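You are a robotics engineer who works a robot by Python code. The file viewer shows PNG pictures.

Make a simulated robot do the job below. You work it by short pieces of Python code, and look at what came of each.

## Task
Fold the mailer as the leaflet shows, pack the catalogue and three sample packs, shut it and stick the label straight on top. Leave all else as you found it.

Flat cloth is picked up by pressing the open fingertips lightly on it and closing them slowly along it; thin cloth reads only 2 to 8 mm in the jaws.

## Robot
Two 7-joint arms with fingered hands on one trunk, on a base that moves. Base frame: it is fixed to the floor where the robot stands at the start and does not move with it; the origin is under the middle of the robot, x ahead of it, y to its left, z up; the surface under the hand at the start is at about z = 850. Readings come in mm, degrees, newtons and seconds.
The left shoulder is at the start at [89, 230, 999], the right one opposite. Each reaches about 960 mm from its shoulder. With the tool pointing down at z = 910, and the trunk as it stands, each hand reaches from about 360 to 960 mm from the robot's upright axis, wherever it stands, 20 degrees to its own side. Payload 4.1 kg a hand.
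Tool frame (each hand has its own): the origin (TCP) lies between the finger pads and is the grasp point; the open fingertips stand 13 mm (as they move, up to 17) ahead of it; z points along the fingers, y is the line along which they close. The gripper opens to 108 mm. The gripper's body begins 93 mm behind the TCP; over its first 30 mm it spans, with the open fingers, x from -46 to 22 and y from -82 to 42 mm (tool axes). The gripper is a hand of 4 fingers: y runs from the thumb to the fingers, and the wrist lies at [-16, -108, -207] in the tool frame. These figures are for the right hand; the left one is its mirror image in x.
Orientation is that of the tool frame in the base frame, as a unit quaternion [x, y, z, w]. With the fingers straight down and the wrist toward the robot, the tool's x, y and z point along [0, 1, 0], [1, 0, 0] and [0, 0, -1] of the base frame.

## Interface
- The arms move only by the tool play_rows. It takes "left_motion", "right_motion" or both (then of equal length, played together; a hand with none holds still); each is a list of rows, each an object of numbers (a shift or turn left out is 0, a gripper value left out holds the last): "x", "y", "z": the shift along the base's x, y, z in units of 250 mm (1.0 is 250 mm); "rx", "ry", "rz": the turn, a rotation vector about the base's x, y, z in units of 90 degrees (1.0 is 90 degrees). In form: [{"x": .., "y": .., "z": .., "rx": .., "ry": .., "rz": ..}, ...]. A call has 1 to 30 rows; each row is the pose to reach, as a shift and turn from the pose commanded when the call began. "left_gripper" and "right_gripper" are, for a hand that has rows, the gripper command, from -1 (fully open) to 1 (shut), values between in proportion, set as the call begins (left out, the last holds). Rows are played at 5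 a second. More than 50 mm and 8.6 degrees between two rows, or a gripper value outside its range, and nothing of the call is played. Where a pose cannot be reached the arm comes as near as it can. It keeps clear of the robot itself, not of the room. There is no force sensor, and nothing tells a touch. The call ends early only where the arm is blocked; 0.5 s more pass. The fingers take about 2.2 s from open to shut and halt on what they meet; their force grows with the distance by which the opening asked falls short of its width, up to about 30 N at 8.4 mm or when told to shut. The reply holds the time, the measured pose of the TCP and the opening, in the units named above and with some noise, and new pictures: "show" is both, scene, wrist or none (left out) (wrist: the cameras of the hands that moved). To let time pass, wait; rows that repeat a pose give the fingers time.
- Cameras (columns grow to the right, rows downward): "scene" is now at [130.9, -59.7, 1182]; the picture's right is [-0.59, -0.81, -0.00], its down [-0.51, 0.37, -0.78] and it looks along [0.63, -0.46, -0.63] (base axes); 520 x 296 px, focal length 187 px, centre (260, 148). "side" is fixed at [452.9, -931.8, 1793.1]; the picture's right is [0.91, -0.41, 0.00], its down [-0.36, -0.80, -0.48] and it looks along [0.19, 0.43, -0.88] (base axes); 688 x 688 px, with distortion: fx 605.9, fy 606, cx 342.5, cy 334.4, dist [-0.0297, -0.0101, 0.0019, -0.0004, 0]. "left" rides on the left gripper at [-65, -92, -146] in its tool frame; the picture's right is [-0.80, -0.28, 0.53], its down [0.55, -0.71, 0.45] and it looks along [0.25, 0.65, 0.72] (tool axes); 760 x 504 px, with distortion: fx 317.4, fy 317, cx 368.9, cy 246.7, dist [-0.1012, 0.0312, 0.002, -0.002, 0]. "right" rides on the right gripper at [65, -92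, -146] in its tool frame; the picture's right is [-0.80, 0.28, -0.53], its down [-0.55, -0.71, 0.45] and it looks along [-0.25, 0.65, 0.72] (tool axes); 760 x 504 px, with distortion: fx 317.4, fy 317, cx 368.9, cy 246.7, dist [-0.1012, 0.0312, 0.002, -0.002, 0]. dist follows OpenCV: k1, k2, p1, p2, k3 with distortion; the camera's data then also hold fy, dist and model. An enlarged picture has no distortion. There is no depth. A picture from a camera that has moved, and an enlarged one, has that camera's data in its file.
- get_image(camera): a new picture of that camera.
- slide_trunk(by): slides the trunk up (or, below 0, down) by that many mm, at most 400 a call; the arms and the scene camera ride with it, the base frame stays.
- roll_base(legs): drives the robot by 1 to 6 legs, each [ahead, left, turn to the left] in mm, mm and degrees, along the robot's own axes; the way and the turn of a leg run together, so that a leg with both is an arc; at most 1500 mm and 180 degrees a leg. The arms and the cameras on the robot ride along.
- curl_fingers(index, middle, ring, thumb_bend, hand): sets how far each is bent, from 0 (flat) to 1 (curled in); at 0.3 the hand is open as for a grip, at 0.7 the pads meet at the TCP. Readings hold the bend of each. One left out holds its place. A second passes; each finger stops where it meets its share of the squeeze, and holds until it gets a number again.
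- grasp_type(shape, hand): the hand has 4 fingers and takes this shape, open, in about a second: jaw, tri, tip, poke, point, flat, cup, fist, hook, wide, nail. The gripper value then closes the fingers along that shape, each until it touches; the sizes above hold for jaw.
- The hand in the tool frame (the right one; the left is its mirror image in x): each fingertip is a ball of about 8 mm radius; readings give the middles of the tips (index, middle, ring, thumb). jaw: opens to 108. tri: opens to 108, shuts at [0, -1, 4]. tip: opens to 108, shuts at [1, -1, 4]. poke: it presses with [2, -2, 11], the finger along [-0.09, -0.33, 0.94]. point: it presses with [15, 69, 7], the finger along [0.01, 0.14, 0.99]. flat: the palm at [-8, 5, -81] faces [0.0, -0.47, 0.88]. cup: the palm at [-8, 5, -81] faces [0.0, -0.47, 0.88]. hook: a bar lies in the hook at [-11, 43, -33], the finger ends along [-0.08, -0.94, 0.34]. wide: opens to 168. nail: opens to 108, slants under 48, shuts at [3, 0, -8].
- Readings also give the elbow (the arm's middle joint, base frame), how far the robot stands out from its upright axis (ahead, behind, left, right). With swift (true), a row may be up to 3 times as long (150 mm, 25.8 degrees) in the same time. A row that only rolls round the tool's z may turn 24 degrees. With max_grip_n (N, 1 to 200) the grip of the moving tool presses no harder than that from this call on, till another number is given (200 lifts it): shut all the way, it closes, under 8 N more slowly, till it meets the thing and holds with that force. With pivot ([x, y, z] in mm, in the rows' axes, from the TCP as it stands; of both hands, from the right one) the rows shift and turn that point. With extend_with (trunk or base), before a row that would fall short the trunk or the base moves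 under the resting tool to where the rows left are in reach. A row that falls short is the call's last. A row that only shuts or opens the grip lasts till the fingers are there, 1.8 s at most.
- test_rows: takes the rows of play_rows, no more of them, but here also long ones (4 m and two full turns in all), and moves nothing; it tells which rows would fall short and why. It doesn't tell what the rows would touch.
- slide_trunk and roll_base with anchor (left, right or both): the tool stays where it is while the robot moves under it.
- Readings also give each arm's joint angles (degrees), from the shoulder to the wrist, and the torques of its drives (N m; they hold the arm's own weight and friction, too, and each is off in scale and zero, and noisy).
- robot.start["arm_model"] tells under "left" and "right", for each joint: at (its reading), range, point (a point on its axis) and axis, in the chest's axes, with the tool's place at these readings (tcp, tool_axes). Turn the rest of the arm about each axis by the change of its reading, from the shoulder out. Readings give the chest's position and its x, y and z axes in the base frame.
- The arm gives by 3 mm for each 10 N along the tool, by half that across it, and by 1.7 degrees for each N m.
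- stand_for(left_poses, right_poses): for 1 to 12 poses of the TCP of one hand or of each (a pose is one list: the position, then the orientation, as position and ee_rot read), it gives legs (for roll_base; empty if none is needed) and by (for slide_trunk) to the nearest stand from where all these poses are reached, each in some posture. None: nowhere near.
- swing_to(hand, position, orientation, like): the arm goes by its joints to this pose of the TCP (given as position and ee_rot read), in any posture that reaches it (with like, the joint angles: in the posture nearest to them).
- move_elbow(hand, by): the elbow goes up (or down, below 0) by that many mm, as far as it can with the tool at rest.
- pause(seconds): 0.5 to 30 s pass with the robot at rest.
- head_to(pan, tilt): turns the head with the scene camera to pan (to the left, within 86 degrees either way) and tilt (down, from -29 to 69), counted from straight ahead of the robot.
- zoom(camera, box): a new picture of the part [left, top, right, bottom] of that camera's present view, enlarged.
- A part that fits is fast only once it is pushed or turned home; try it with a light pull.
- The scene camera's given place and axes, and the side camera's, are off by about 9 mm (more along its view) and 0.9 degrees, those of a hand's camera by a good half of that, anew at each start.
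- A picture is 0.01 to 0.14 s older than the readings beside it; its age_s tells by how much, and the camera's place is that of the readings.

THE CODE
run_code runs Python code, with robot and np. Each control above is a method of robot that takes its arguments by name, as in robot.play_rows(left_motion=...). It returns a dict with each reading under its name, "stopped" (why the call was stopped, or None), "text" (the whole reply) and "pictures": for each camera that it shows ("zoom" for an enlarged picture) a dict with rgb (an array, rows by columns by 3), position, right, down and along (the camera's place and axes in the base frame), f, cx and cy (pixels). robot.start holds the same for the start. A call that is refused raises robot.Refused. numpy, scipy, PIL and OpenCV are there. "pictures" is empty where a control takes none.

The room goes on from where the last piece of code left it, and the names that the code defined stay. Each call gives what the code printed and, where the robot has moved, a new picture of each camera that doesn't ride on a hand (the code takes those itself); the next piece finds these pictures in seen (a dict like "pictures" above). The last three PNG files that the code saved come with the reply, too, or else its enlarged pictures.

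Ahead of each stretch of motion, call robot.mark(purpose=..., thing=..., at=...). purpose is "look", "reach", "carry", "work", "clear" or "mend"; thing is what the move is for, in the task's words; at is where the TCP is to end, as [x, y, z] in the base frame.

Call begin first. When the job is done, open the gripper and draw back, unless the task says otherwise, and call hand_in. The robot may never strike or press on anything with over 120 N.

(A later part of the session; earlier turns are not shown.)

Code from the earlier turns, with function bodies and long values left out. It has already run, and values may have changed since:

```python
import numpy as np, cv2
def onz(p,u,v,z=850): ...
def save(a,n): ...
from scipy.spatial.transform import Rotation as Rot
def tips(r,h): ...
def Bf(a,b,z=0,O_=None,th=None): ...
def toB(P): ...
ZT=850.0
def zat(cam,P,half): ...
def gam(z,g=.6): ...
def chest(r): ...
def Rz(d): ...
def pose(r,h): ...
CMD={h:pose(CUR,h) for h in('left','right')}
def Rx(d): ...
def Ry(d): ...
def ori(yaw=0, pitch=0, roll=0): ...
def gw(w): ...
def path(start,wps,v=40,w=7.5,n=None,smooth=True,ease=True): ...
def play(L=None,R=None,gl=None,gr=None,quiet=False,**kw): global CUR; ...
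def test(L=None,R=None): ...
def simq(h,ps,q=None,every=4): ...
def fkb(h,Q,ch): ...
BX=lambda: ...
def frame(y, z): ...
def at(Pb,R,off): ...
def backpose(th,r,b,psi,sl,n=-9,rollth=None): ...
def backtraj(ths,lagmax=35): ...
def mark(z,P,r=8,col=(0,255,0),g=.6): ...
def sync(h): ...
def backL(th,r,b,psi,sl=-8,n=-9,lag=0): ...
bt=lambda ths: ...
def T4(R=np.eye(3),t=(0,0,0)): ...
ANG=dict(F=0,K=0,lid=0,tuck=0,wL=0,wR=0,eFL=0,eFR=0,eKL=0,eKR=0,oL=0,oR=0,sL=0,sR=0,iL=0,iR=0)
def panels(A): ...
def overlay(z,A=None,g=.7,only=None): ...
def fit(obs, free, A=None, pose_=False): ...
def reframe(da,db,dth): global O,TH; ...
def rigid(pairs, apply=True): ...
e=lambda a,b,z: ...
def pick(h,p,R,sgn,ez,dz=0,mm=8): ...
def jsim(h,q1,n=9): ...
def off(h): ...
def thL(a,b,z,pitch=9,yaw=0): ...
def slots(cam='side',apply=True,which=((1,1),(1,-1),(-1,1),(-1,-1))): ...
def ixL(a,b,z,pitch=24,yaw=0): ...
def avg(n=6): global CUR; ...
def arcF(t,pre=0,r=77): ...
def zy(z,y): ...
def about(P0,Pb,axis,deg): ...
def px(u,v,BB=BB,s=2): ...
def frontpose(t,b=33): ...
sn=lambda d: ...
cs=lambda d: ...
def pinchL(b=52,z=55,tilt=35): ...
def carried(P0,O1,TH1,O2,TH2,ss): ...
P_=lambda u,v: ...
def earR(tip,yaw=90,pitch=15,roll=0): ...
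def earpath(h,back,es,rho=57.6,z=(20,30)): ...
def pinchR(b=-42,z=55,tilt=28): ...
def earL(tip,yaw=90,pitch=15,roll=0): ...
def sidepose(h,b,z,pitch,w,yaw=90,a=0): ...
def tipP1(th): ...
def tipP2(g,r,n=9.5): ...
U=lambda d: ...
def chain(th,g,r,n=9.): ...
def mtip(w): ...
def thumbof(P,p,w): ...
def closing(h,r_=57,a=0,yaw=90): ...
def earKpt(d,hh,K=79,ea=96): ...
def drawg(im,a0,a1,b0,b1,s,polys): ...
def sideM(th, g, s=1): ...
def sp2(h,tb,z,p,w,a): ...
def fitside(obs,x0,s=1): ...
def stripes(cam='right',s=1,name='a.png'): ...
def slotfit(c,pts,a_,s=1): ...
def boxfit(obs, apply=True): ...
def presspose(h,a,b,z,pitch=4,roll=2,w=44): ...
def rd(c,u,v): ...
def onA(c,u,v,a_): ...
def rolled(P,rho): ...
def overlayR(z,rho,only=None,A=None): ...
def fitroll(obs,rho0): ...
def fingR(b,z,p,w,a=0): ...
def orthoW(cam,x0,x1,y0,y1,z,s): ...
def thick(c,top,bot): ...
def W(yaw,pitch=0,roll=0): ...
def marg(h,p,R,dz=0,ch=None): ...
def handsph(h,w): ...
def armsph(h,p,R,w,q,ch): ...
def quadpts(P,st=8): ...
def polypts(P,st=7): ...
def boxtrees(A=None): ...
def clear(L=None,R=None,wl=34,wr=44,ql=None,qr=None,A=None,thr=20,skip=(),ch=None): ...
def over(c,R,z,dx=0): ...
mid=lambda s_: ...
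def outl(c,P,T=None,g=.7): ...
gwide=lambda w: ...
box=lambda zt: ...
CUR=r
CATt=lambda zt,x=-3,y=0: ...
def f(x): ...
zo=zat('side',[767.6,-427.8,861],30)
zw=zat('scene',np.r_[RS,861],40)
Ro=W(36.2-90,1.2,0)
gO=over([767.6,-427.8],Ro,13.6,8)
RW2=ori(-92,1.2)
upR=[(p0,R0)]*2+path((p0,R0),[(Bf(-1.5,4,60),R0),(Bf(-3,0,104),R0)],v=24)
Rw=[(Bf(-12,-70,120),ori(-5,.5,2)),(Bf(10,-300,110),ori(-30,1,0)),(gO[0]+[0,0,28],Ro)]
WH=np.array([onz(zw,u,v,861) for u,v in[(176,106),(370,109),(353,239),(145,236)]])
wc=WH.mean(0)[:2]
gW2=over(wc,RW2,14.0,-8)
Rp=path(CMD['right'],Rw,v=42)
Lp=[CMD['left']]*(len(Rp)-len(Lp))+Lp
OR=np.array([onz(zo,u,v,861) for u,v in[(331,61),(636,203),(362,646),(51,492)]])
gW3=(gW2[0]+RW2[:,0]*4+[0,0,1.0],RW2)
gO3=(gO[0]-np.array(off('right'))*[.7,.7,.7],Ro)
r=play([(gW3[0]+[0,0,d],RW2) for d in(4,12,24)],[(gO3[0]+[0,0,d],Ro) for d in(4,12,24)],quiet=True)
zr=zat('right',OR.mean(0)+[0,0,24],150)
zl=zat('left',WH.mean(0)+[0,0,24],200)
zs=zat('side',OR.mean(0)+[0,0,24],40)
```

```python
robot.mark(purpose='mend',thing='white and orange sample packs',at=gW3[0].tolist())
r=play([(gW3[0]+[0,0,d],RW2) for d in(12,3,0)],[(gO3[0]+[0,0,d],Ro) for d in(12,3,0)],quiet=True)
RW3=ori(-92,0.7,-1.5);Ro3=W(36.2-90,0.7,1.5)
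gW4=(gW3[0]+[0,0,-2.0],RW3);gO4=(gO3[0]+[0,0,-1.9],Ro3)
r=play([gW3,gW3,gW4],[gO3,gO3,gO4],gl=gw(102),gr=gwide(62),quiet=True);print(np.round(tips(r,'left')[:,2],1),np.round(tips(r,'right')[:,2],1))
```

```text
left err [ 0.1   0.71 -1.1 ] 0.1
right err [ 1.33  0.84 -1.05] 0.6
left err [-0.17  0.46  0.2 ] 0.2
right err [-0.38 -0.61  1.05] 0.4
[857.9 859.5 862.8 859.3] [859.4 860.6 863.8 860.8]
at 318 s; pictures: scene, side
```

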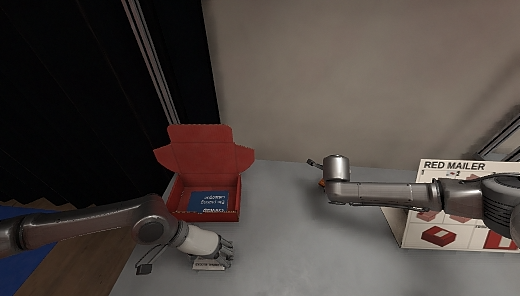

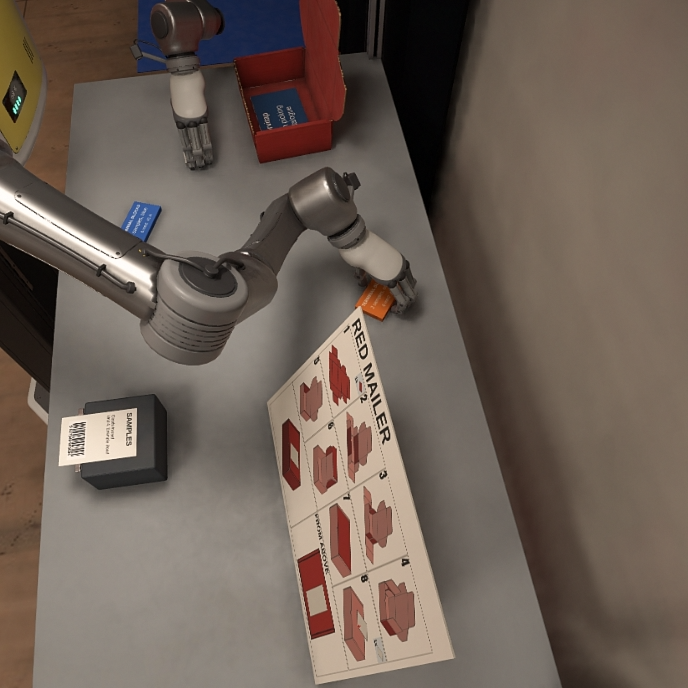

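```python
gO5=(gO4[0]+[0,0,-1.4],Ro3)
r=play([gW4],[gO5],gl=1,quiet=True);print(r['left_gripper_width'],np.round(tips(r,'left')[:,2],1),np.round(tips(r,'right')[:,2],1))
RLb=ori(-90,0.7,-1.5);dW=(Bf(-12,0,11.4+13.2),RLb)
up=[(gW4[0]+[0,0,d],RW3) for d in(3,12)]
Lp=up+path(up[-1],[(Bf(-185,-35,85),RW3),(Bf(-120,-15,115),RLb),(Bf(-30,0,108),RLb),(Bf(-12,0,70),RLb),(dW[0]+[0,0,12],RLb)],v=30)
print(len(Lp));clear(Lp,[gO5],wl=92,wr=55,thr=8,skip=('floor',))
```

```text
left err [-0.12  0.78  0.3 ] 0.2
right err [-0.28  0.11  2.05] 0.3
100.4 [858.2 859.6 863.  858.6] [859.  860.1 863.3 860.5]
14
0 l15-table 4; r5-table -0
1 r5-table -0
2 r5-table -0
3 r5-table -0
4 r5-table -0
5 r5-table -0
6 r5-table -0
7 r5-table -0
8 r5-table -0
9 r5-table -0
10 r5-table -0
11 r5-table -0
12 r5-table -0
13 r5-table -0
q {'left': [26, 65, -45, 95, -78, 54, 116], 'right': [63, 44, -95, 98, 31, -76, 123]}
at 318 s; pictures: scene, side
```

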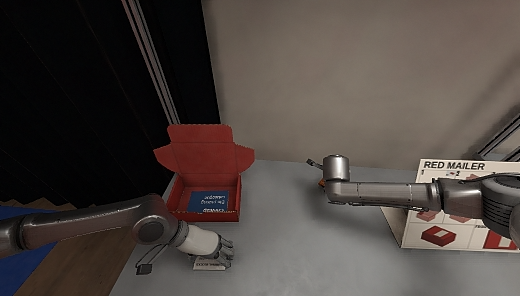

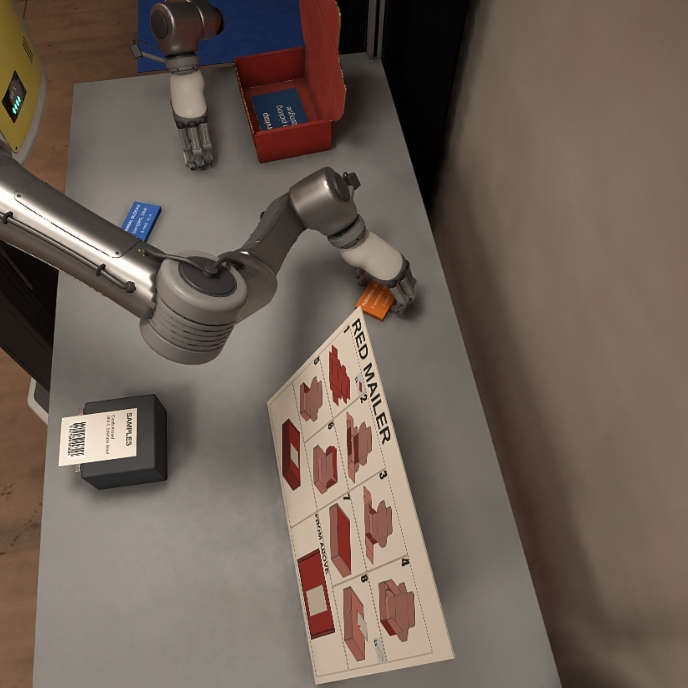

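```python
r=play(None,[gO5],gr=1,quiet=True);print(r['left_gripper_width'],r['right_gripper_width'],r['left_fingertips'],np.round(tips(r,'left')[:,2],1),np.round(tips(r,'right')[:,2],1))
if r['left_gripper_width']<98.5:
    robot.mark(purpose='carry',thing='white sample pack',at=dW[0].tolist())
    r=play(Lp+[(dW[0]+[0,0,4],RLb),(dW[0]+[0,0,1],RLb)]);print(r['left_fingertips'],toB(tips(r,'left')))
zs=zat('side',Bf(0,0,40),70);save(mark(zs,tips(r,'left')),'a.png')
zl=zat('left',pose(r,'left')[0],250);save(gam(zl,.7),'b.png')
```

```text
right err [-0.16  0.63  2.15] 0.3
99.7 53.5 [[-7.8, 53.9, 5.8], [10.2, 51.3, 3.9], [27.6, 51.4, 0.6], [6.6, -55.5, 3.1]] [858.2 859.6 862.4 859.3] [859.7 859.5 864.2 859.7]
at 319 s; pictures: scene, side, a.png, b.png
```

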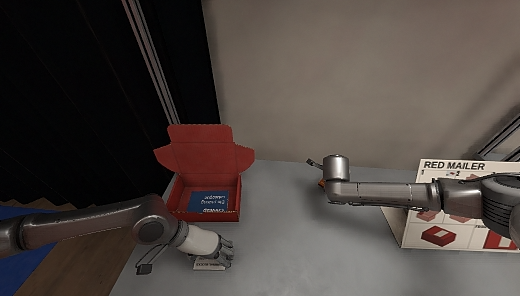

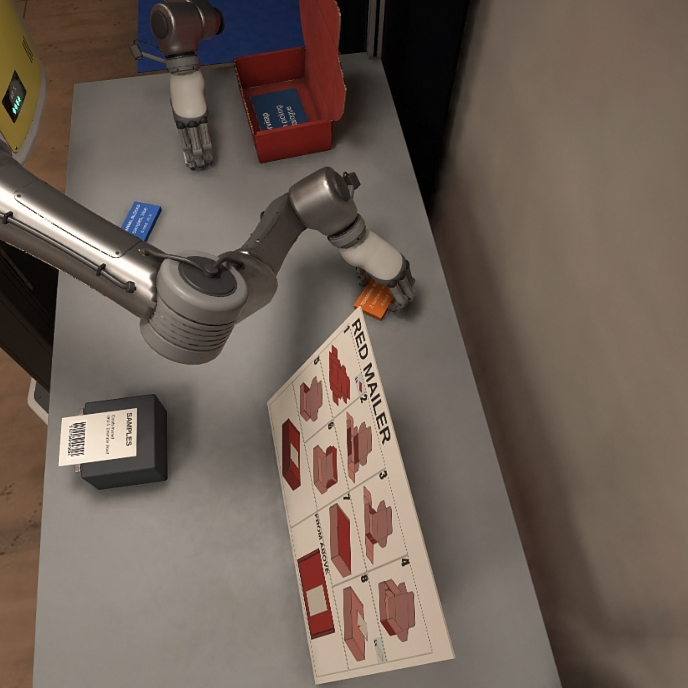

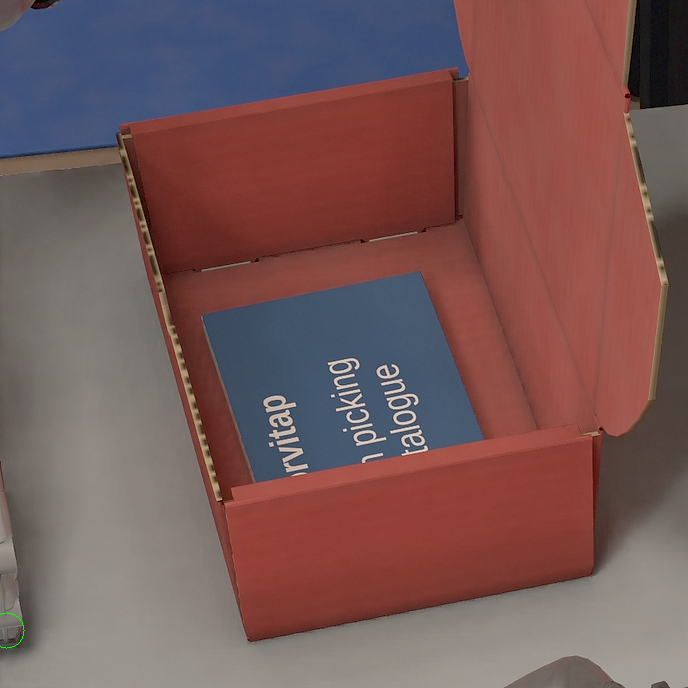

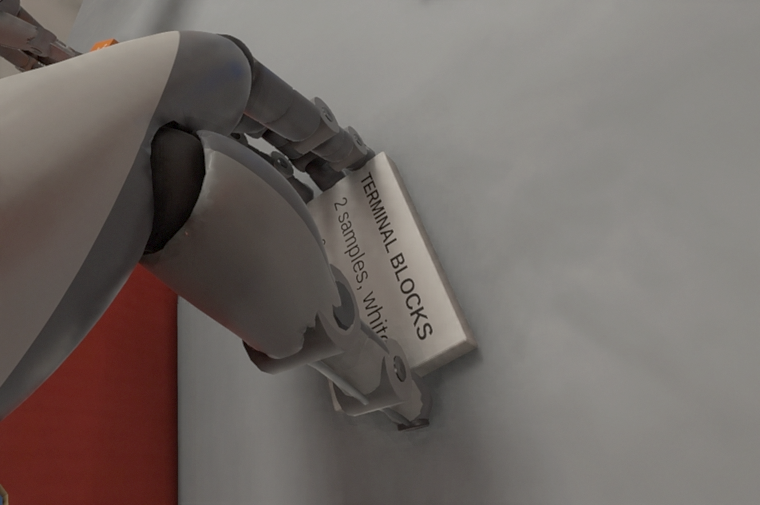

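```python
robot.mark(purpose='carry',thing='white sample pack',at=dW[0].tolist())
r=play(Lp[:3],quiet=True);ft=np.array(r['left_fingertips']);print(ft,r['left_gripper_width'])
zl=zat('left',pose(r,'left')[0],200);save(gam(zl,.7),'c.png')
if ft[1,1]-ft[3,1]>101:
    r=play(Lp[3:]+[(dW[0]+[0,0,4],RLb),(dW[0]+[0,0,1],RLb)]);print(r['left_fingertips'],toB(tips(r,'left')))
zs=zat('side',Bf(0,0,40),70);save(mark(zs,tips(r,'left')),'a.png')
zl=zat('left',pose(r,'left')[0],250);save(gam(zl,.7),'b.png')
```

```text
left err [-1.61  0.53  0.95] 0.2
[[ -8.   52.2   6.4]
 [ 10.2  51.3   3.9]
 [ 27.6  51.4   0.6]
 [  6.6 -55.5   3.1]] 99.7
t 323.3 stopped None
left [757.3, 81.5, 875.0] B [-12.17   0.25  25.  ] w 100.0 jaw q [24.5, 64.3, -45.7, 94.2, -77.9, 53.0, 114.1] elb [597.3, 448.3, 1155.5]
right [774.0, -421.3, 862.2] B [  75.21 -495.18   12.2 ] w 50.0 wide q [63.2, 44.1, -94.8, 99.1, 30.7, -77.0, 123.0] elb [444.0, -543.5, 1203.1]
left joints allow a turn about the tool's z of: [360.0, -30.0]
left err [-0.17  0.25 -0.6 ] 0.4
[[-8.0, 52.2, 6.4], [9.7, 50.0, 5.2], [26.7, 49.9, -0.3], [6.5, -57.4, 2.9]] [[-20.59 -52.    19.68]
 [ -2.86 -49.87  20.33]
 [ 14.3  -49.77  25.33]
 [ -5.5   57.57  20.99]]
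at 323 s; pictures: scene, side, c.png, a.png, b.png
```

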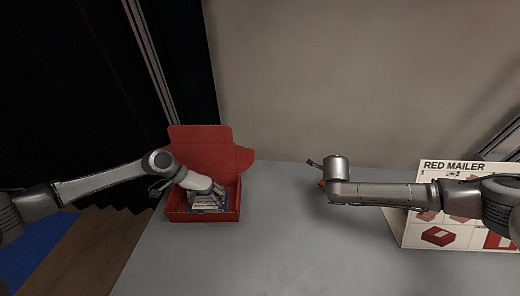

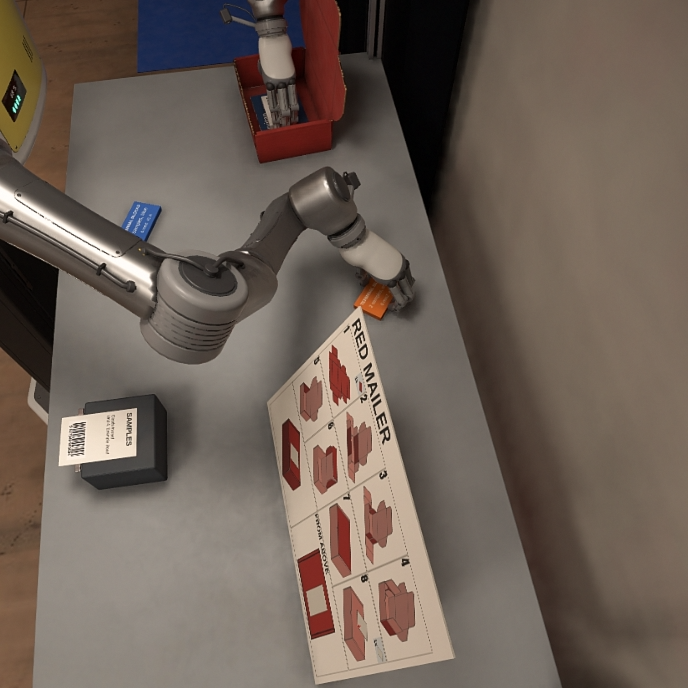

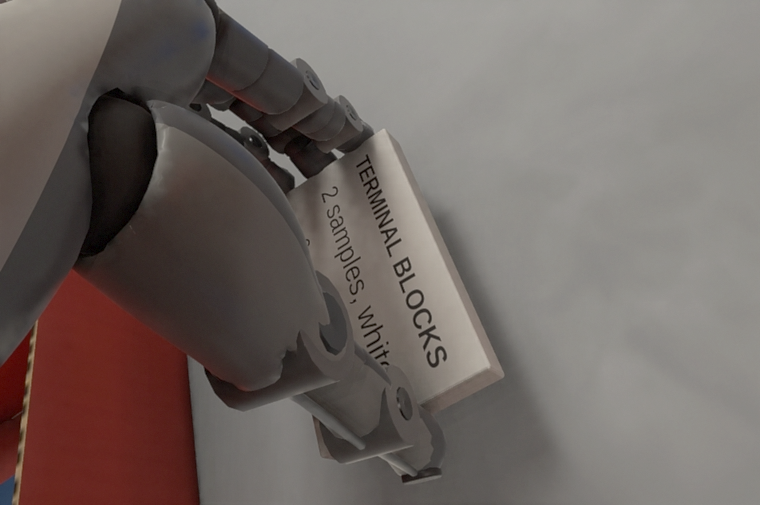

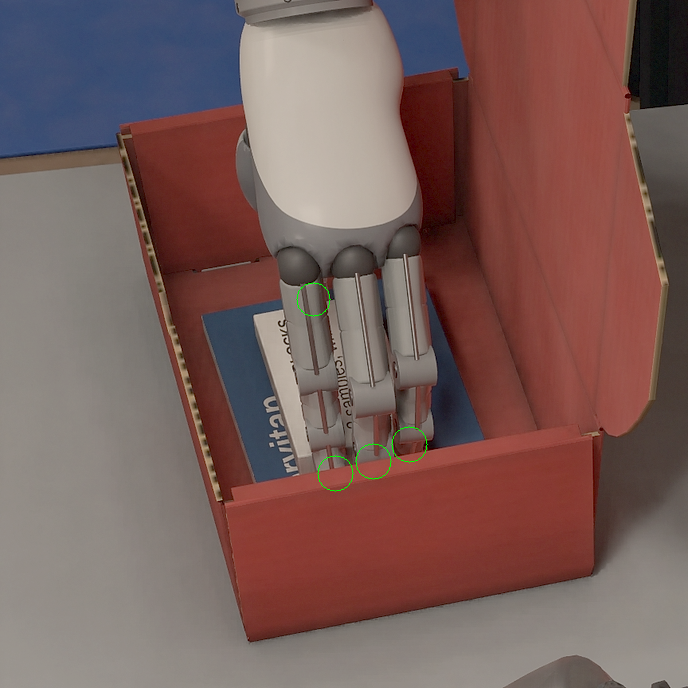

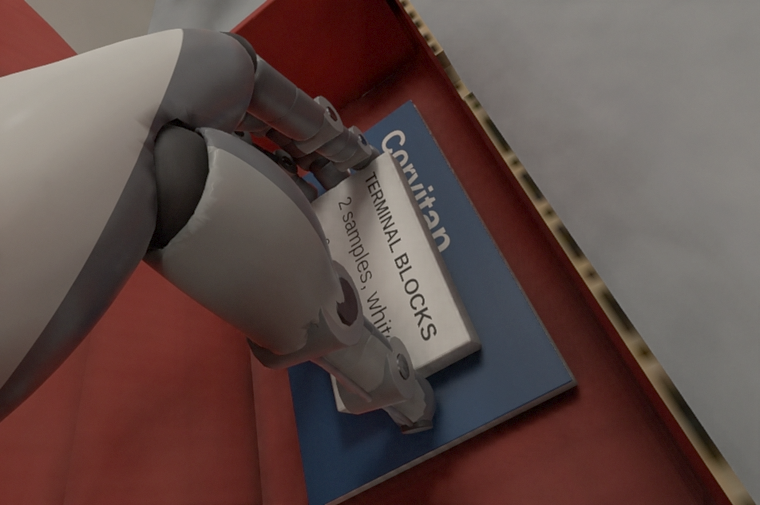

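```python
zb=zat('scene',[403,-86.5,861],50);save(gam(zb,.7),'a.png')
Rb=W(-127,0.7,-1.5);gB=over([403,-86.5],Rb,13.0,-8)
p0,R0=CMD['left']
Lp=[(p0+[0,0,1],R0)]*2+path((p0+[0,0,1],R0),[(p0+[0,0,35],R0),(Bf(-25,0,104),R0),(Bf(-130,-10,115),ori(-95,.7,-1.5)),(Bf(-290,-130,85),ori(-112,.7,-1.5)),(gB[0]+[0,0,26],Rb)],v=38)
RRb=ori(0,0.7,1.5);dO=(Bf(-4,11,22.4+12.6),RRb)
up=[(gO5[0]+[0,0,d],Ro3) for d in(3,12)]
Rp=up+path(up[-1],[(Bf(45,-420,60),ori(-40,.7,1.5)),(Bf(0,-190,118),ori(-15,.7,1.5)),(Bf(-5,-40,112),RRb),(Bf(-4,11,75),RRb),(dO[0]+[0,0,12],RRb)],v=40)
print(len(Lp),len(Rp))
Rp=[gO5]*5+Rp
q=clear(Lp,Rp,wl=108,wr=52,thr=8,skip=('floor',));test(Lp,Rp);simq('left',Lp)
```

```text
18 19
0 r5-table -0
1 r5-table -0
2 r5-table -0
3 r5-table -0
4 r5-table -0
5 r5-table 3
21 hands 43 30/24
22 hands 31 30/24
23 hands 21 30/24
q {'left': [29, 35, -66, 130, -124, 68, 158], 'right': [77, -5, -99, 85, 34, -77, 111]}
right hand would fall short: row 23, 24 (row 23: the arm would meet the robot's body; short by 18.0 mm and 0.0 degrees; another posture of the arm reaches the last pose; with extend_with the robot looks for a place from which the rows are in reach)
left fingertips at the last pose, as now bent (base frame): [[358.0, -118.0, 884.0], [373.0, -127.0, 884.0], [388.0, -138.0, 889.0], [436.0, -40.0, 885.0]]
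right fingertips at the last pose, as now bent (base frame): [[799.0, 96.0, 893.0], [797.0, 78.0, 893.0], [794.0, 60.0, 896.0], [731.0, 94.0, 893.0]]
left 3 [ 28  68 -44  99 -77  55 120] e 0 elbB [-213.  355.  332.] wrB [  7. 111. 286.]
left 7 [ 22  77 -43 120 -81  51 129] e 0 elbB [-248.  388.  371.] wrB [-92. 100. 320.]
left 11 [  25   66  -51  135 -101   55  146] e 0 elbB [-220.  351.  312.] wrB [-191.   20.  305.]
left 15 [  29   43  -62  135 -119   67  158] e 0 elbB [-189.  239.  209.] wrB [-255.  -81.  270.]
left 17 [  29   35  -66  130 -124   68  158] e 0 elbB [-191.  190.  178.] wrB [-274. -126.  244.]
at 323 s; pictures: scene, side, a.png
```

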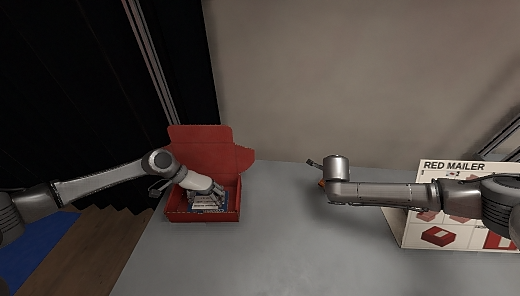

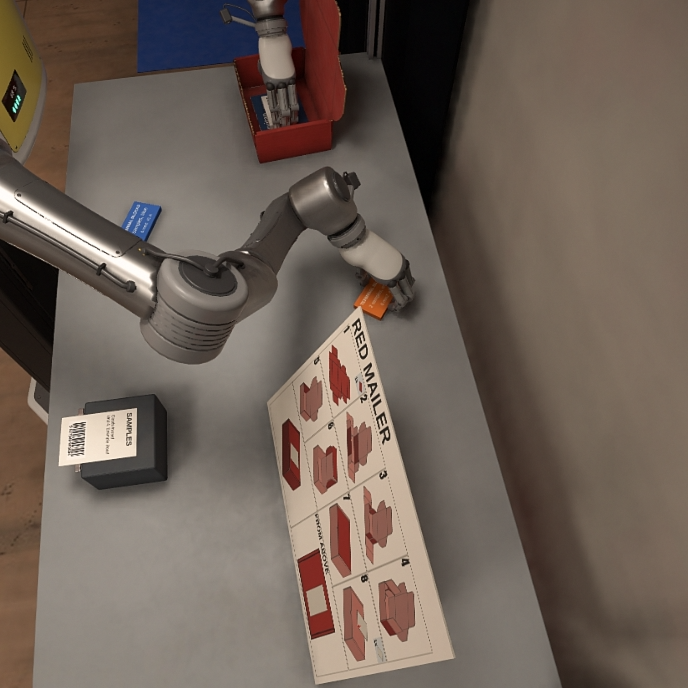

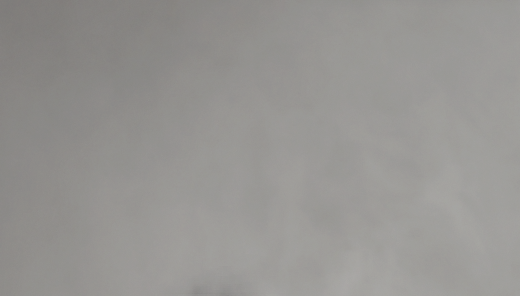

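```python
test(Lp,None)
robot.mark(purpose='clear',thing='white sample pack',at=Lp[6][0].tolist())
r=play(Lp[:7],gl=gw(108),quiet=True)
robot.mark(purpose='reach',thing='blue sample pack',at=gB[0].tolist())
r=play(Lp[7:]);print(r['left_fingertips'])
an=np.radians(53);u_=np.array([np.cos(an),np.sin(an),0]);v_=np.array([-np.sin(an),np.cos(an),0]);BL=np.array([403,-86.5,861])+np.array([s*46.7*u_+t*27.5*v_ for s,t in[(1,1),(1,-1),(-1,-1),(-1,1)]])
zl=zat('left',BL.mean(0),200);save(outl(zl,BL,tips(r,'left')),'a.png')
zs=zat('side',BL.mean(0),50);save(outl(zs,BL,tips(r,'left')),'b.png')
zs=zat('side',Bf(0,0,40),70);save(gam(zs,.7),'c.png')
```

```text
every row is in reach
left fingertips at the last pose, as now bent (base frame): [[358.0, -118.0, 884.0], [373.0, -127.0, 884.0], [388.0, -138.0, 889.0], [436.0, -40.0, 885.0]]
left err [-2.14  0.78  2.54] 0.2
t 328.1 stopped None
left [395.1, -82.3, 890.1] B [-347.68 -212.95   40.1 ] w 104.9 jaw q [28.9, 34.7, -66.3, 130.7, -124.1, 68.9, 158.1] elb [605.9, 290.0, 1026.9]
right [774.1, -421.8, 862.2] B [  75.37 -495.66   12.2 ] w 49.6 wide q [63.3, 44.1, -94.7, 99.2, 30.7, -77.1, 123.0] elb [446.4, -539.9, 1204.2]
left joints allow a turn about the tool's z of: [160.0, -30.0]
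left err [-1.41 -0.82  0.89] 0.2
[[-8.9, 62.6, 4.6], [9.7, 62.2, 5.6], [26.8, 62.2, 0.2], [7.1, -61.6, 2.9]]
at 328 s; pictures: scene, side, a.png, b.png, c.png
```

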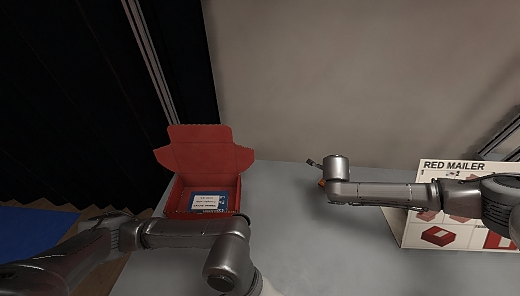

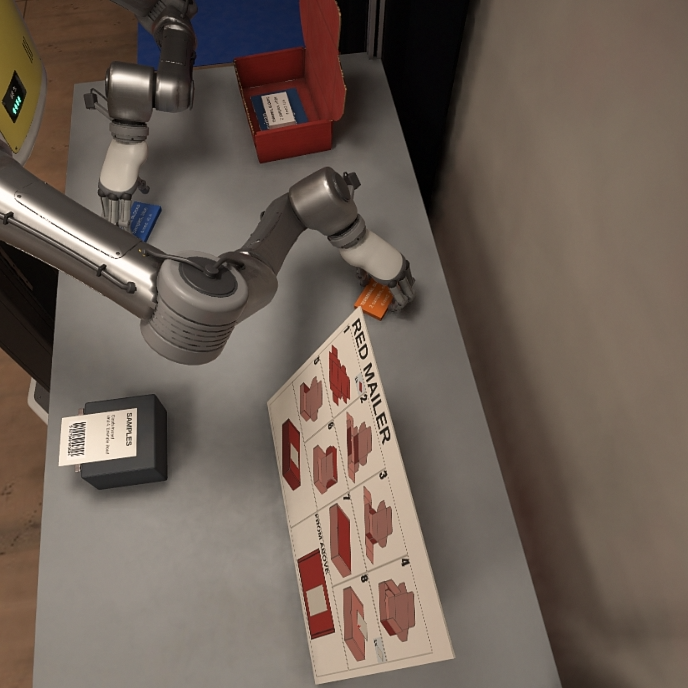

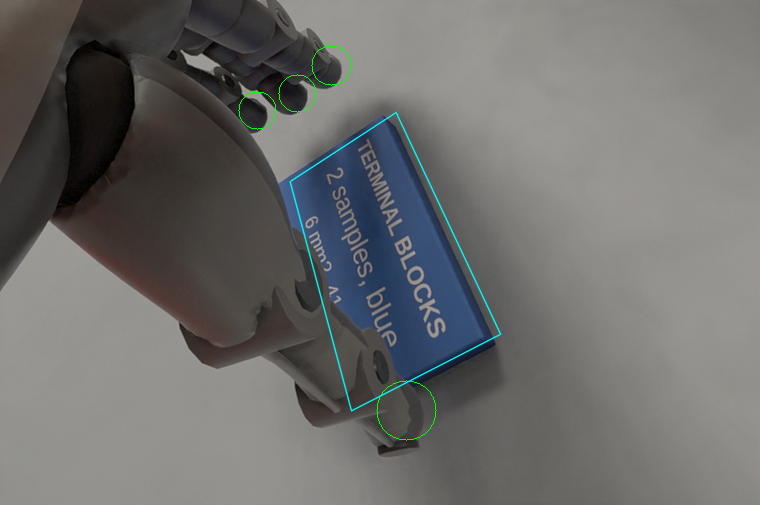

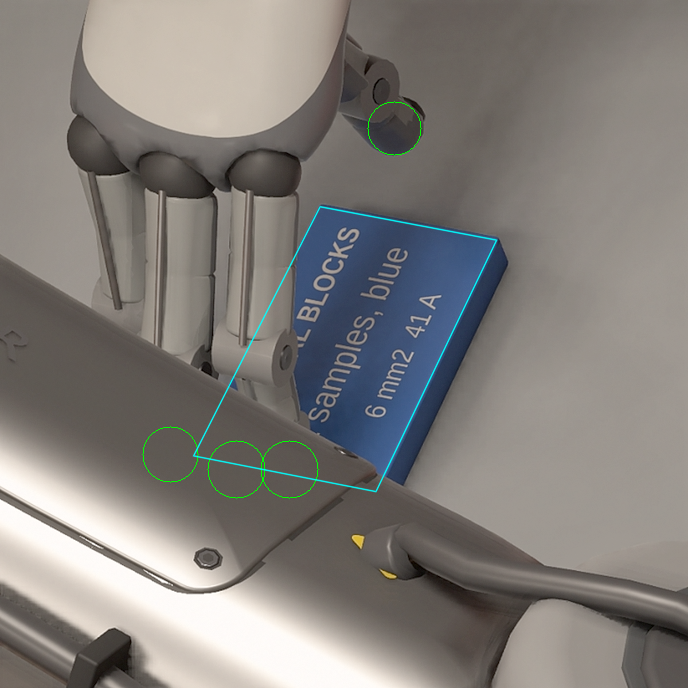

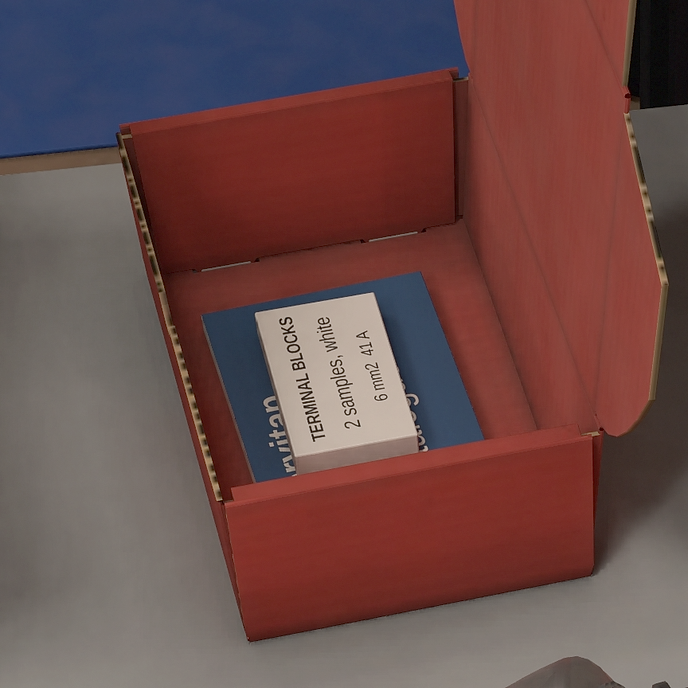

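```python
WB=np.array([onz(zs,u,v,ZT+22.4) for u,v in[(255,313),(374,293),(417,436),(295,457)]]);print(toB(WB),toB(WB).mean(0))
gB2=(gB[0]+Rb[:,0]*2.5+[0,0,-0.3],Rb)
r=play(path(CMD['left'],[gB2],n=4),quiet=True);tz=tips(r,'left')[:,2];print(tz)
dz=859.2-np.mean(tz[[0,1,3]])
if dz<-0.7:
    gB2=(gB2[0]+[0,0,dz],Rb);r=play([gB2],quiet=True);print(tips(r,'left')[:,2])
r=play([gB2],gl=1,quiet=True);print(r['left_gripper_width'],r['left_fingertips'],tips(r,'left')[:,2])
zl=zat('left',BL.mean(0),200);save(outl(zl,BL,tips(r,'left')),'a.png')
```

```text
[[-33.43  54.41  22.4 ]
 [ 22.11  52.68  22.4 ]
 [ 19.21 -42.24  22.4 ]
 [-35.94 -40.36  22.4 ]] [-7.01  6.12 22.4 ]
left err [ 0.37  0.14 -1.24] 0.4
[857.97 858.05 861.21 857.81]
left err [ 0.5  -0.04 -1.24] 0.3
97.7 [[-9.1, 57.1, 5.9], [10.1, 51.7, 4.6], [28.3, 53.7, -0.3], [7.0, -56.9, 2.7]] [856.72 857.34 861.69 857.96]
at 330 s; pictures: scene, side, a.png
```

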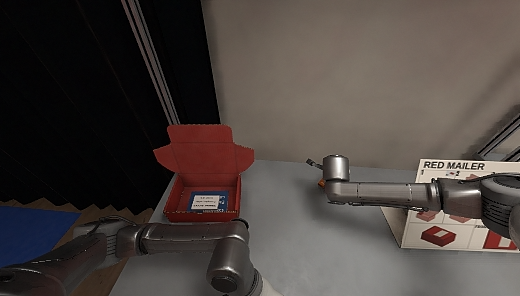

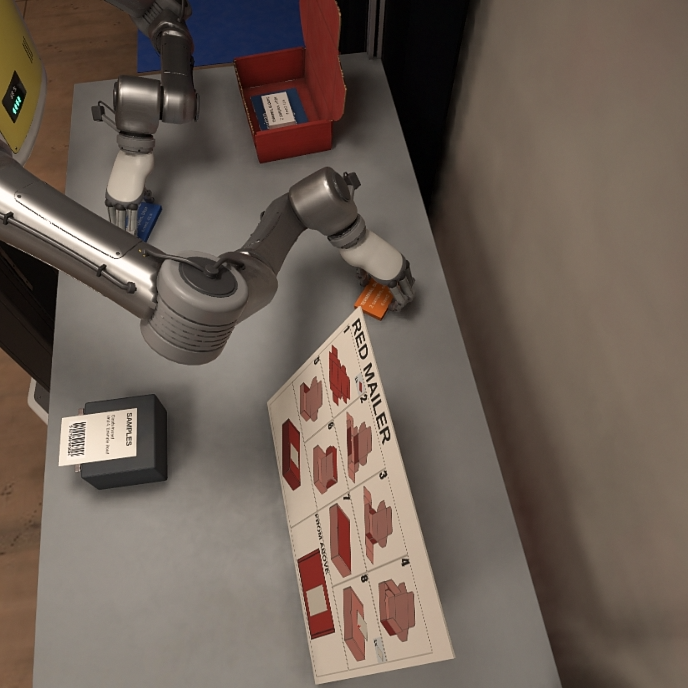

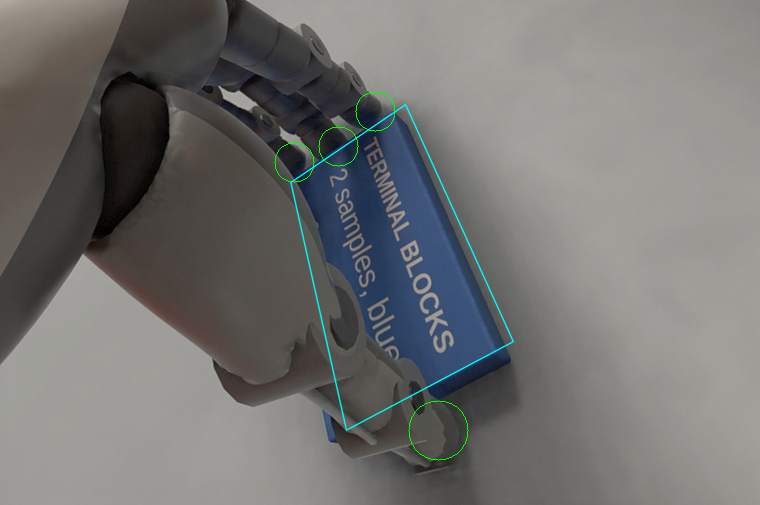

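```python
dB=(Bf(-7-7,5,22.4+12.3),ori(-91.5,0.7,-1.5))
robot.mark(purpose='carry',thing='blue sample pack',at=dB[0].tolist())
up=[(gB2[0]+[0,0,d],Rb) for d in(1.5,2.2,3,7,18)]
r=play(up,quiet=True);ft=np.array(r['left_fingertips']);print(ft,r['left_gripper_width'])
zl=zat('left',BL.mean(0)+[0,0,17],200);save(outl(zl,BL+[0,0,17],tips(r,'left')),'a.png')
Lp=path(up[-1],[(Bf(-290,-140,80),ori(-112,.7,-1.5)),(Bf(-140,-15,116),ori(-96,.7,-1.5)),(Bf(-35,5,108),dB[1]),(Bf(-14,5,72),dB[1]),(dB[0]+[0,0,12],dB[1])],v=36)
print(len(Lp));clear(Lp,None,wl=92,thr=8,skip=('floor',));test(Lp)
```

```text
left err [-1.03  0.75  1.06] 0.3
[[ -9.4  52.5   5.7]
 [ 10.1  51.7   4.6]
 [ 26.7  51.9  -0.2]
 [  5.7 -53.8   3.8]] 95.1
16
q {'left': [26, 66, -46, 96, -76, 54, 114], 'right': [63, 44, -95, 98, 31, -76, 123]}
every row is in reach
left fingertips at the last pose, as now bent (base frame): [[738.0, 37.0, 892.0], [757.0, 33.0, 893.0], [774.0, 31.0, 897.0], [771.0, 139.0, 893.0]]
at 332 s; pictures: scene, side, a.png
```

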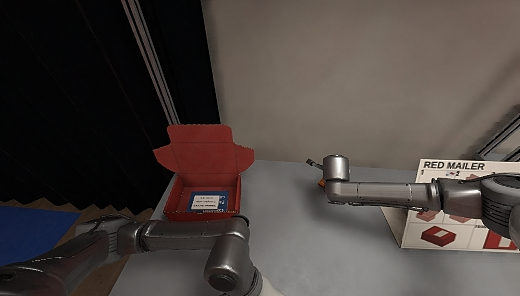

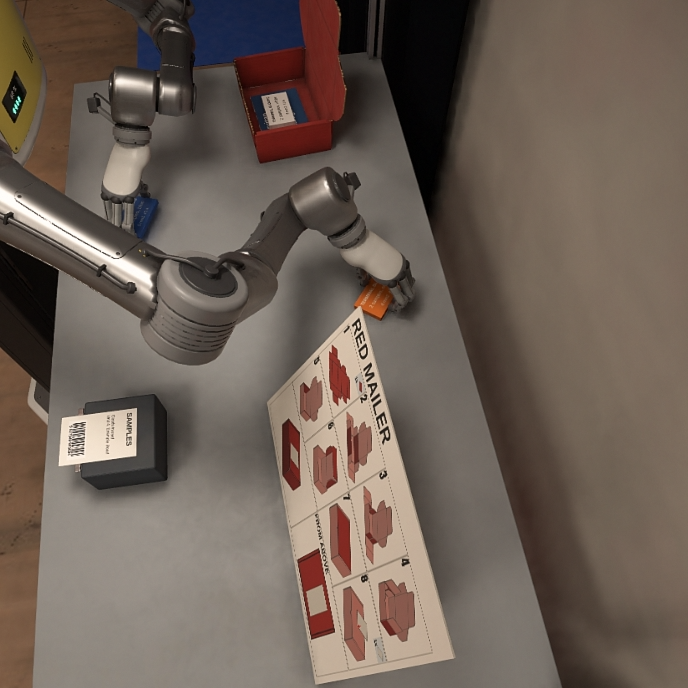

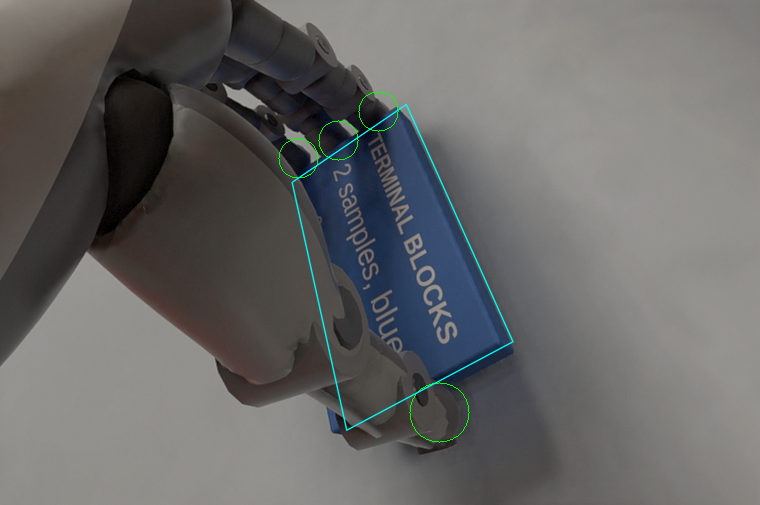

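```python
r=play(Lp+[(dB[0]+[0,0,4],dB[1]),(dB[0]+[0,0,0.8],dB[1])]);print(r['left_fingertips'],toB(tips(r,'left')))
zs=zat('side',Bf(0,0,40),70);save(mark(zs,tips(r,'left')),'a.png')
zl=zat('left',pose(r,'left')[0],250);save(gam(zl,.7),'b.png')
z=zat('scene',Bf(0,0,40),40);save(gam(z,.7),'c.png')
```

```text
t 336.0 stopped None
left [756.6, 86.5, 886.2] B [-13.57   5.11  36.2 ] w 95.2 jaw q [25.0, 65.7, -45.5, 95.3, -76.7, 54.2, 113.5] elb [601.1, 455.2, 1160.2]
right [773.0, -421.2, 861.3] B [  74.2  -495.22   11.3 ] w 49.3 wide q [63.3, 44.2, -94.8, 99.3, 30.7, -77.2, 123.0] elb [446.0, -544.8, 1203.6]
left joints allow a turn about the tool's z of: [360.0, -40.0]
left err [0.43 0.11 0.7 ] 0.3
[[-9.4, 52.0, 6.1], [9.0, 51.9, 3.9], [26.7, 51.9, -0.2], [5.7, -53.8, 3.8]] [[-24.44 -46.72  31.15]
 [ -5.98 -47.05  32.78]
 [ 11.83 -47.44  36.33]
 [ -6.67  58.69  31.44]]
at 336 s; pictures: scene, side, a.png, b.png, c.png
```

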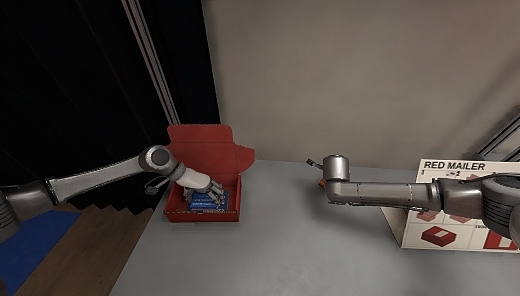

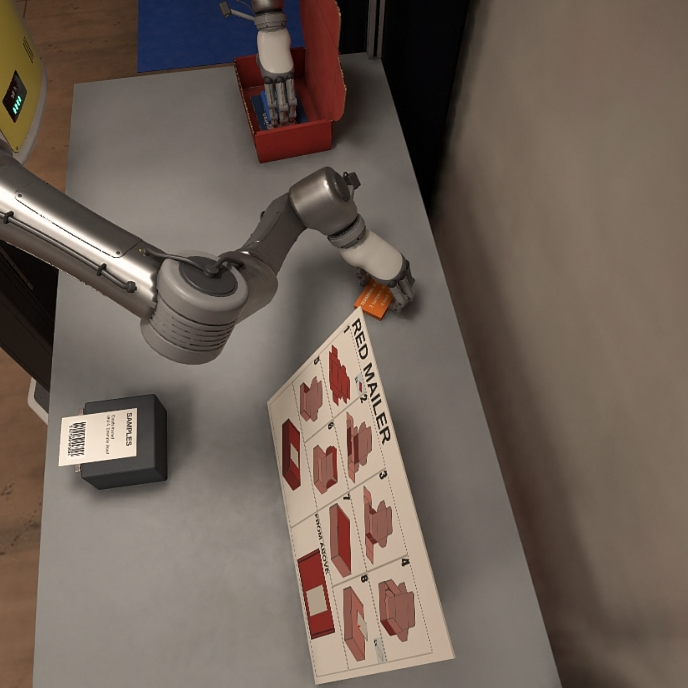

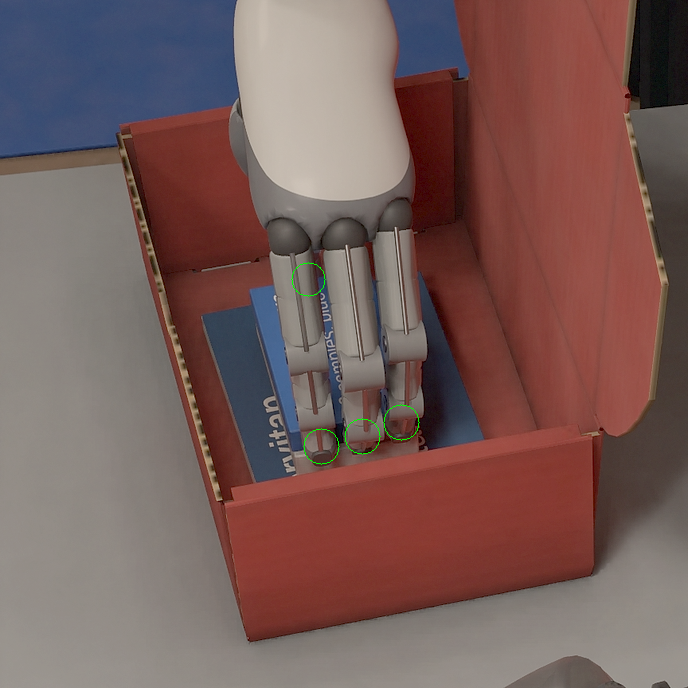

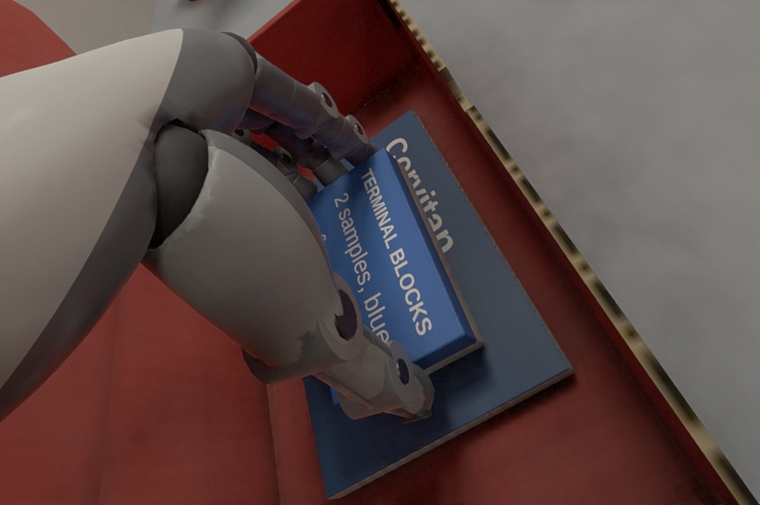

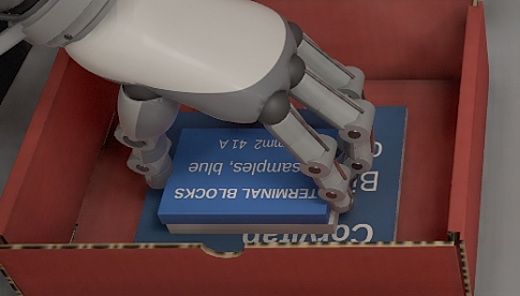

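```python
def lidM(A):
    MK=T4(t=(0,0,1))@T4(Ry(-A['K']),(76.7,0,0));return MK@T4(Ry(-A['lid']),(77,0,0))
def lidP(A,s,b,n=0): return (lidM(A)@[s,b,n,1])[:3]          # n>0: inner side
def wingP(A,sg,s,w,n=0,phi=None):
    phi=A['wL' if sg>0 else 'wR'] if phi is None else phi
    return (lidM(A)@T4(Rx(sg*phi),(0,sg*110,0))@[s,sg*w,n,1])[:3]
def tuckP(A,r_,b,n=0,th=None):
    return (lidM(A)@T4(Ry(-(A['tuck'] if th is None else th)),(148.5,0,0))@[r_,b,n,1])[:3]
def hs(sg,dn,yaw=0,roll=0):
    # handshake pose: sg=+1 left; fingers point inward and dn deg downward; yaw>0: hand comes from the front; roll>0: wrist rises
    R=frame([1,0,0],[0,-sg*np.cos(np.radians(dn)),-np.sin(np.radians(dn))])
    R=Rot.from_rotvec(e(0,1,0)*np.radians(roll)).as_matrix()@R
    return Rz(sg*yaw)@R
print(lidP(ANG,0,0),lidP(ANG,148.5,0),tuckP(ANG,72,0),wingP(ANG,1,100,50,0,90),lidP(ANG,100,0,10))
ch=chest(CUR)
A35=dict(ANG,K=89,lid=56,wL=92,wR=92)
for dn in(25,45):
  for yaw in(0,20):
    print(dn,yaw)
    print('  Lstop',marg('left',*at(lidP(ANG,118,95,11),hs(1,dn,yaw),(7,-33,2)),ch=ch))
    for sg,h in((1,'left'),(-1,'right')):
        for nm,P in(('w0',wingP(ANG,sg,105,48,-12,0)),('w90',wingP(ANG,sg,110,40,-10,92)),('C',wingP(A35,sg,115,35,-10))):
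            print('  ',h,nm,marg(h,*at(P,hs(sg,dn,yaw),(-9*sg,33,4)),ch=ch))
for th in(0,45,90): print('tuck',th,marg('right',*at(tuckP(ANG,52,-20,-10,th),ori(0),(-10,60,4)),ch=ch))
```

```text
[83.39  0.   77.71] [ 98.22   0.   225.47] [105.4    0.   297.11] [ 43.62 110.   182.2 ] [ 83.42   0.   178.21]
25 0
  Lstop m 40 q[16, 85, -49, 104, 26, 17, 119] el[551, 525, 1261] | m 35 q[4, 74, -12, 109, 113, -24, 30] el[522, 524, 1192]
   left w0 m 43 q[2, 88, -42, 100, 27, 28, 115] el[512, 546, 1272] | m 39 q[-10, 66, 7, 105, 119, -38, 17] el[458, 532, 1148]
   left w90 m 35 q[-18, 81, -19, 109, 4, 20, 130] el[452, 561, 1231] | m 31 q[66, 99, -110, 101, -132, -36, -72] el[569, 510, 1382]
   left C m 34 q[-31, 64, -10, 107, -20, 25, 137] el[354, 552, 1154] | m 39 q[37, 96, -95, 103, -124, -43, -92] el[552, 527, 1335]
   right w0 m 57 q[61, 38, -75, 87, -106, 6, -109] el[469, -511, 1181] | m 43 q[51, 35, -75, 100, 8, -16, 128] el[437, -503, 1122]
   right w90 m 39 q[31, 19, -35, 98, -125, 41, -126] el[382, -412, 1005] | m 35 q[49, 34, -76, 108, 0, -25, 134] el[433, -494, 1107]
   right C m 30 q[22, 26, -46, 106, -134, 30, -118] el[310, -443, 989] | m 32 q[34, 34, -78, 112, -18, -25, 136] el[355, -488, 1040]
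25 20
  Lstop m 33 q[-6, 60, 0, 100, -90, 23, -138] el[469, 508, 1110] | m 42 q[19, 91, -48, 101, -102, -10, -98] el[548, 530, 1301]
   left w0 m 32 q[-18, 70, -12, 110, -5, 0, 140] el[427, 548, 1168] | m 43 q[50, 98, -98, 101, -100, -31, -96] el[561, 519, 1361]
   left w90 m 29 q[-23, 82, -3, 114, -130, 0, -82] el[444, 567, 1251] | m 32 q[-17, 90, -21, 111, -96, -14, -113] el[473, 562, 1291]
   left C m 25 q[-37, 52, -6, 119, -28, 2, 142] el[284, 525, 1113] | m 31 q[-24, 86, -31, 113, -99, -28, -121] el[441, 569, 1264]
   right w0 m  8 q[27, 14, -30, 102, -155, 45, -102] el[370, -380, 984] | m 37 q[38, 24, -64, 106, -8, -43, 131] el[402, -441, 1034]
   right w90 none | m 31 q[38, 23, -70, 113, -14, -52, 136] el[405, -429, 1028]
   right C m  0 q[64, 28, -95, 123, 164, 69, -12] el[508, -455, 1168] | m 28 q[26, 25, -78, 114, -32, -50, 143] el[328, -430, 988]
45 0
  Lstop m 35 q[37, 93, -71, 108, 5, 4, 135] el[572, 516, 1329] | m 30 q[38, 94, -71, 114, 34, -1, 108] el[571, 516, 1334]
   left w0 m 39 q[2, 95, -39, 105, 2, 13, 131] el[512, 547, 1314] | m 29 q[14, 99, -39, 114, 129, -9, 14] el[527, 537, 1353]
   left w90 m 29 q[-17, 94, -21, 115, -11, 6, 142] el[480, 560, 1314] | m 20 q[-18, 96, -19, 123, 34, -2, 99] el[480, 559, 1326]
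   left C m 26 q[-34, 80, -12, 118, -26, 5, 141] el[399, 575, 1246] | m 30 q[49, 103, -102, 114, -115, -21, -110] el[535, 529, 1380]
   right w0 m 38 q[64, 36, -67, 93, -125, 35, -99] el[488, -500, 1201] | m 37 q[69, 38, -89, 107, 18, -32, 125] el[491, -507, 1223]
   right w90 m 27 q[55, 30, -56, 104, -136, 49, -96] el[476, -478, 1142] | m 29 q[73, 36, -94, 114, 10, -40, 138] el[507, -494, 1241]
   right C m 14 q[25, 20, -41, 114, -149, 59, -116] el[343, -414, 986] | m 24 q[60, 35, -98, 120, -7, -48, 141] el[467, -499, 1158]
45 20
  Lstop m 37 q[7, 83, -16, 107, -116, 29, -102] el[534, 533, 1249] | m 24 q[17, 91, -49, 119, 5, -23, 142] el[544, 532, 1300]
   left w0 m 37 q[-13, 82, -4, 106, -105, 21, -117] el[474, 557, 1248] | m 35 q[60, 102, -104, 109, -71, -13, -135] el[547, 521, 1389]
   left w90 m 24 q[-13, 46, 24, 120, -119, 59, -130] el[401, 479, 1048] | m 16 q[-19, 93, -22, 128, -13, -23, 154] el[473, 562, 1310]
   left C m 20 q[-32, 45, 18, 124, -119, 40, -134] el[289, 501, 1076] | m 17 q[55, 100, -125, 125, -65, -42, -154] el[547, 525, 1369]
   right w0 m 10 q[75, 33, -78, 104, -153, 55, -49] el[528, -471, 1256] | m 34 q[35, 12, -51, 110, 6, -71, 96] el[417, -365, 1006]
   right w90 m  9 q[91, 27, -93, 112, -155, 61, -26] el[567, -414, 1341] | m 28 q[34, 9, -57, 116, 0, -78, 101] el[415, -348, 999]
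   right C m  0 q[111, 2, -123, 120, -164, 72, 24] el[594, -225, 1403] | m 23 q[29, 18, -74, 121, -13, -74, 116] el[361, -392, 984]
tuck 0 m 28 q[110, 5, -85, 70, -107, 71, -98] el[590, -236, 1423] | m 29 q[105, 7, -87, 93, 62, -77, 103] el[596, -257, 1394]
tuck 45 m 29 q[111, 6, -85, 78, -108, 73, -91] el[588, -238, 1434] | m 30 q[118, 8, -99, 101, 70, -66, 115] el[575, -232, 1472]
tuck 90 m 28 q[112, 5, -89, 82, -109, 71, -84] el[587, -229, 1433] | m 29 q[111, 7, -96, 105, 63, -73, 118] el[589, -243, 1429]
at 336 s; pictures: none, as the robot has not moved
```

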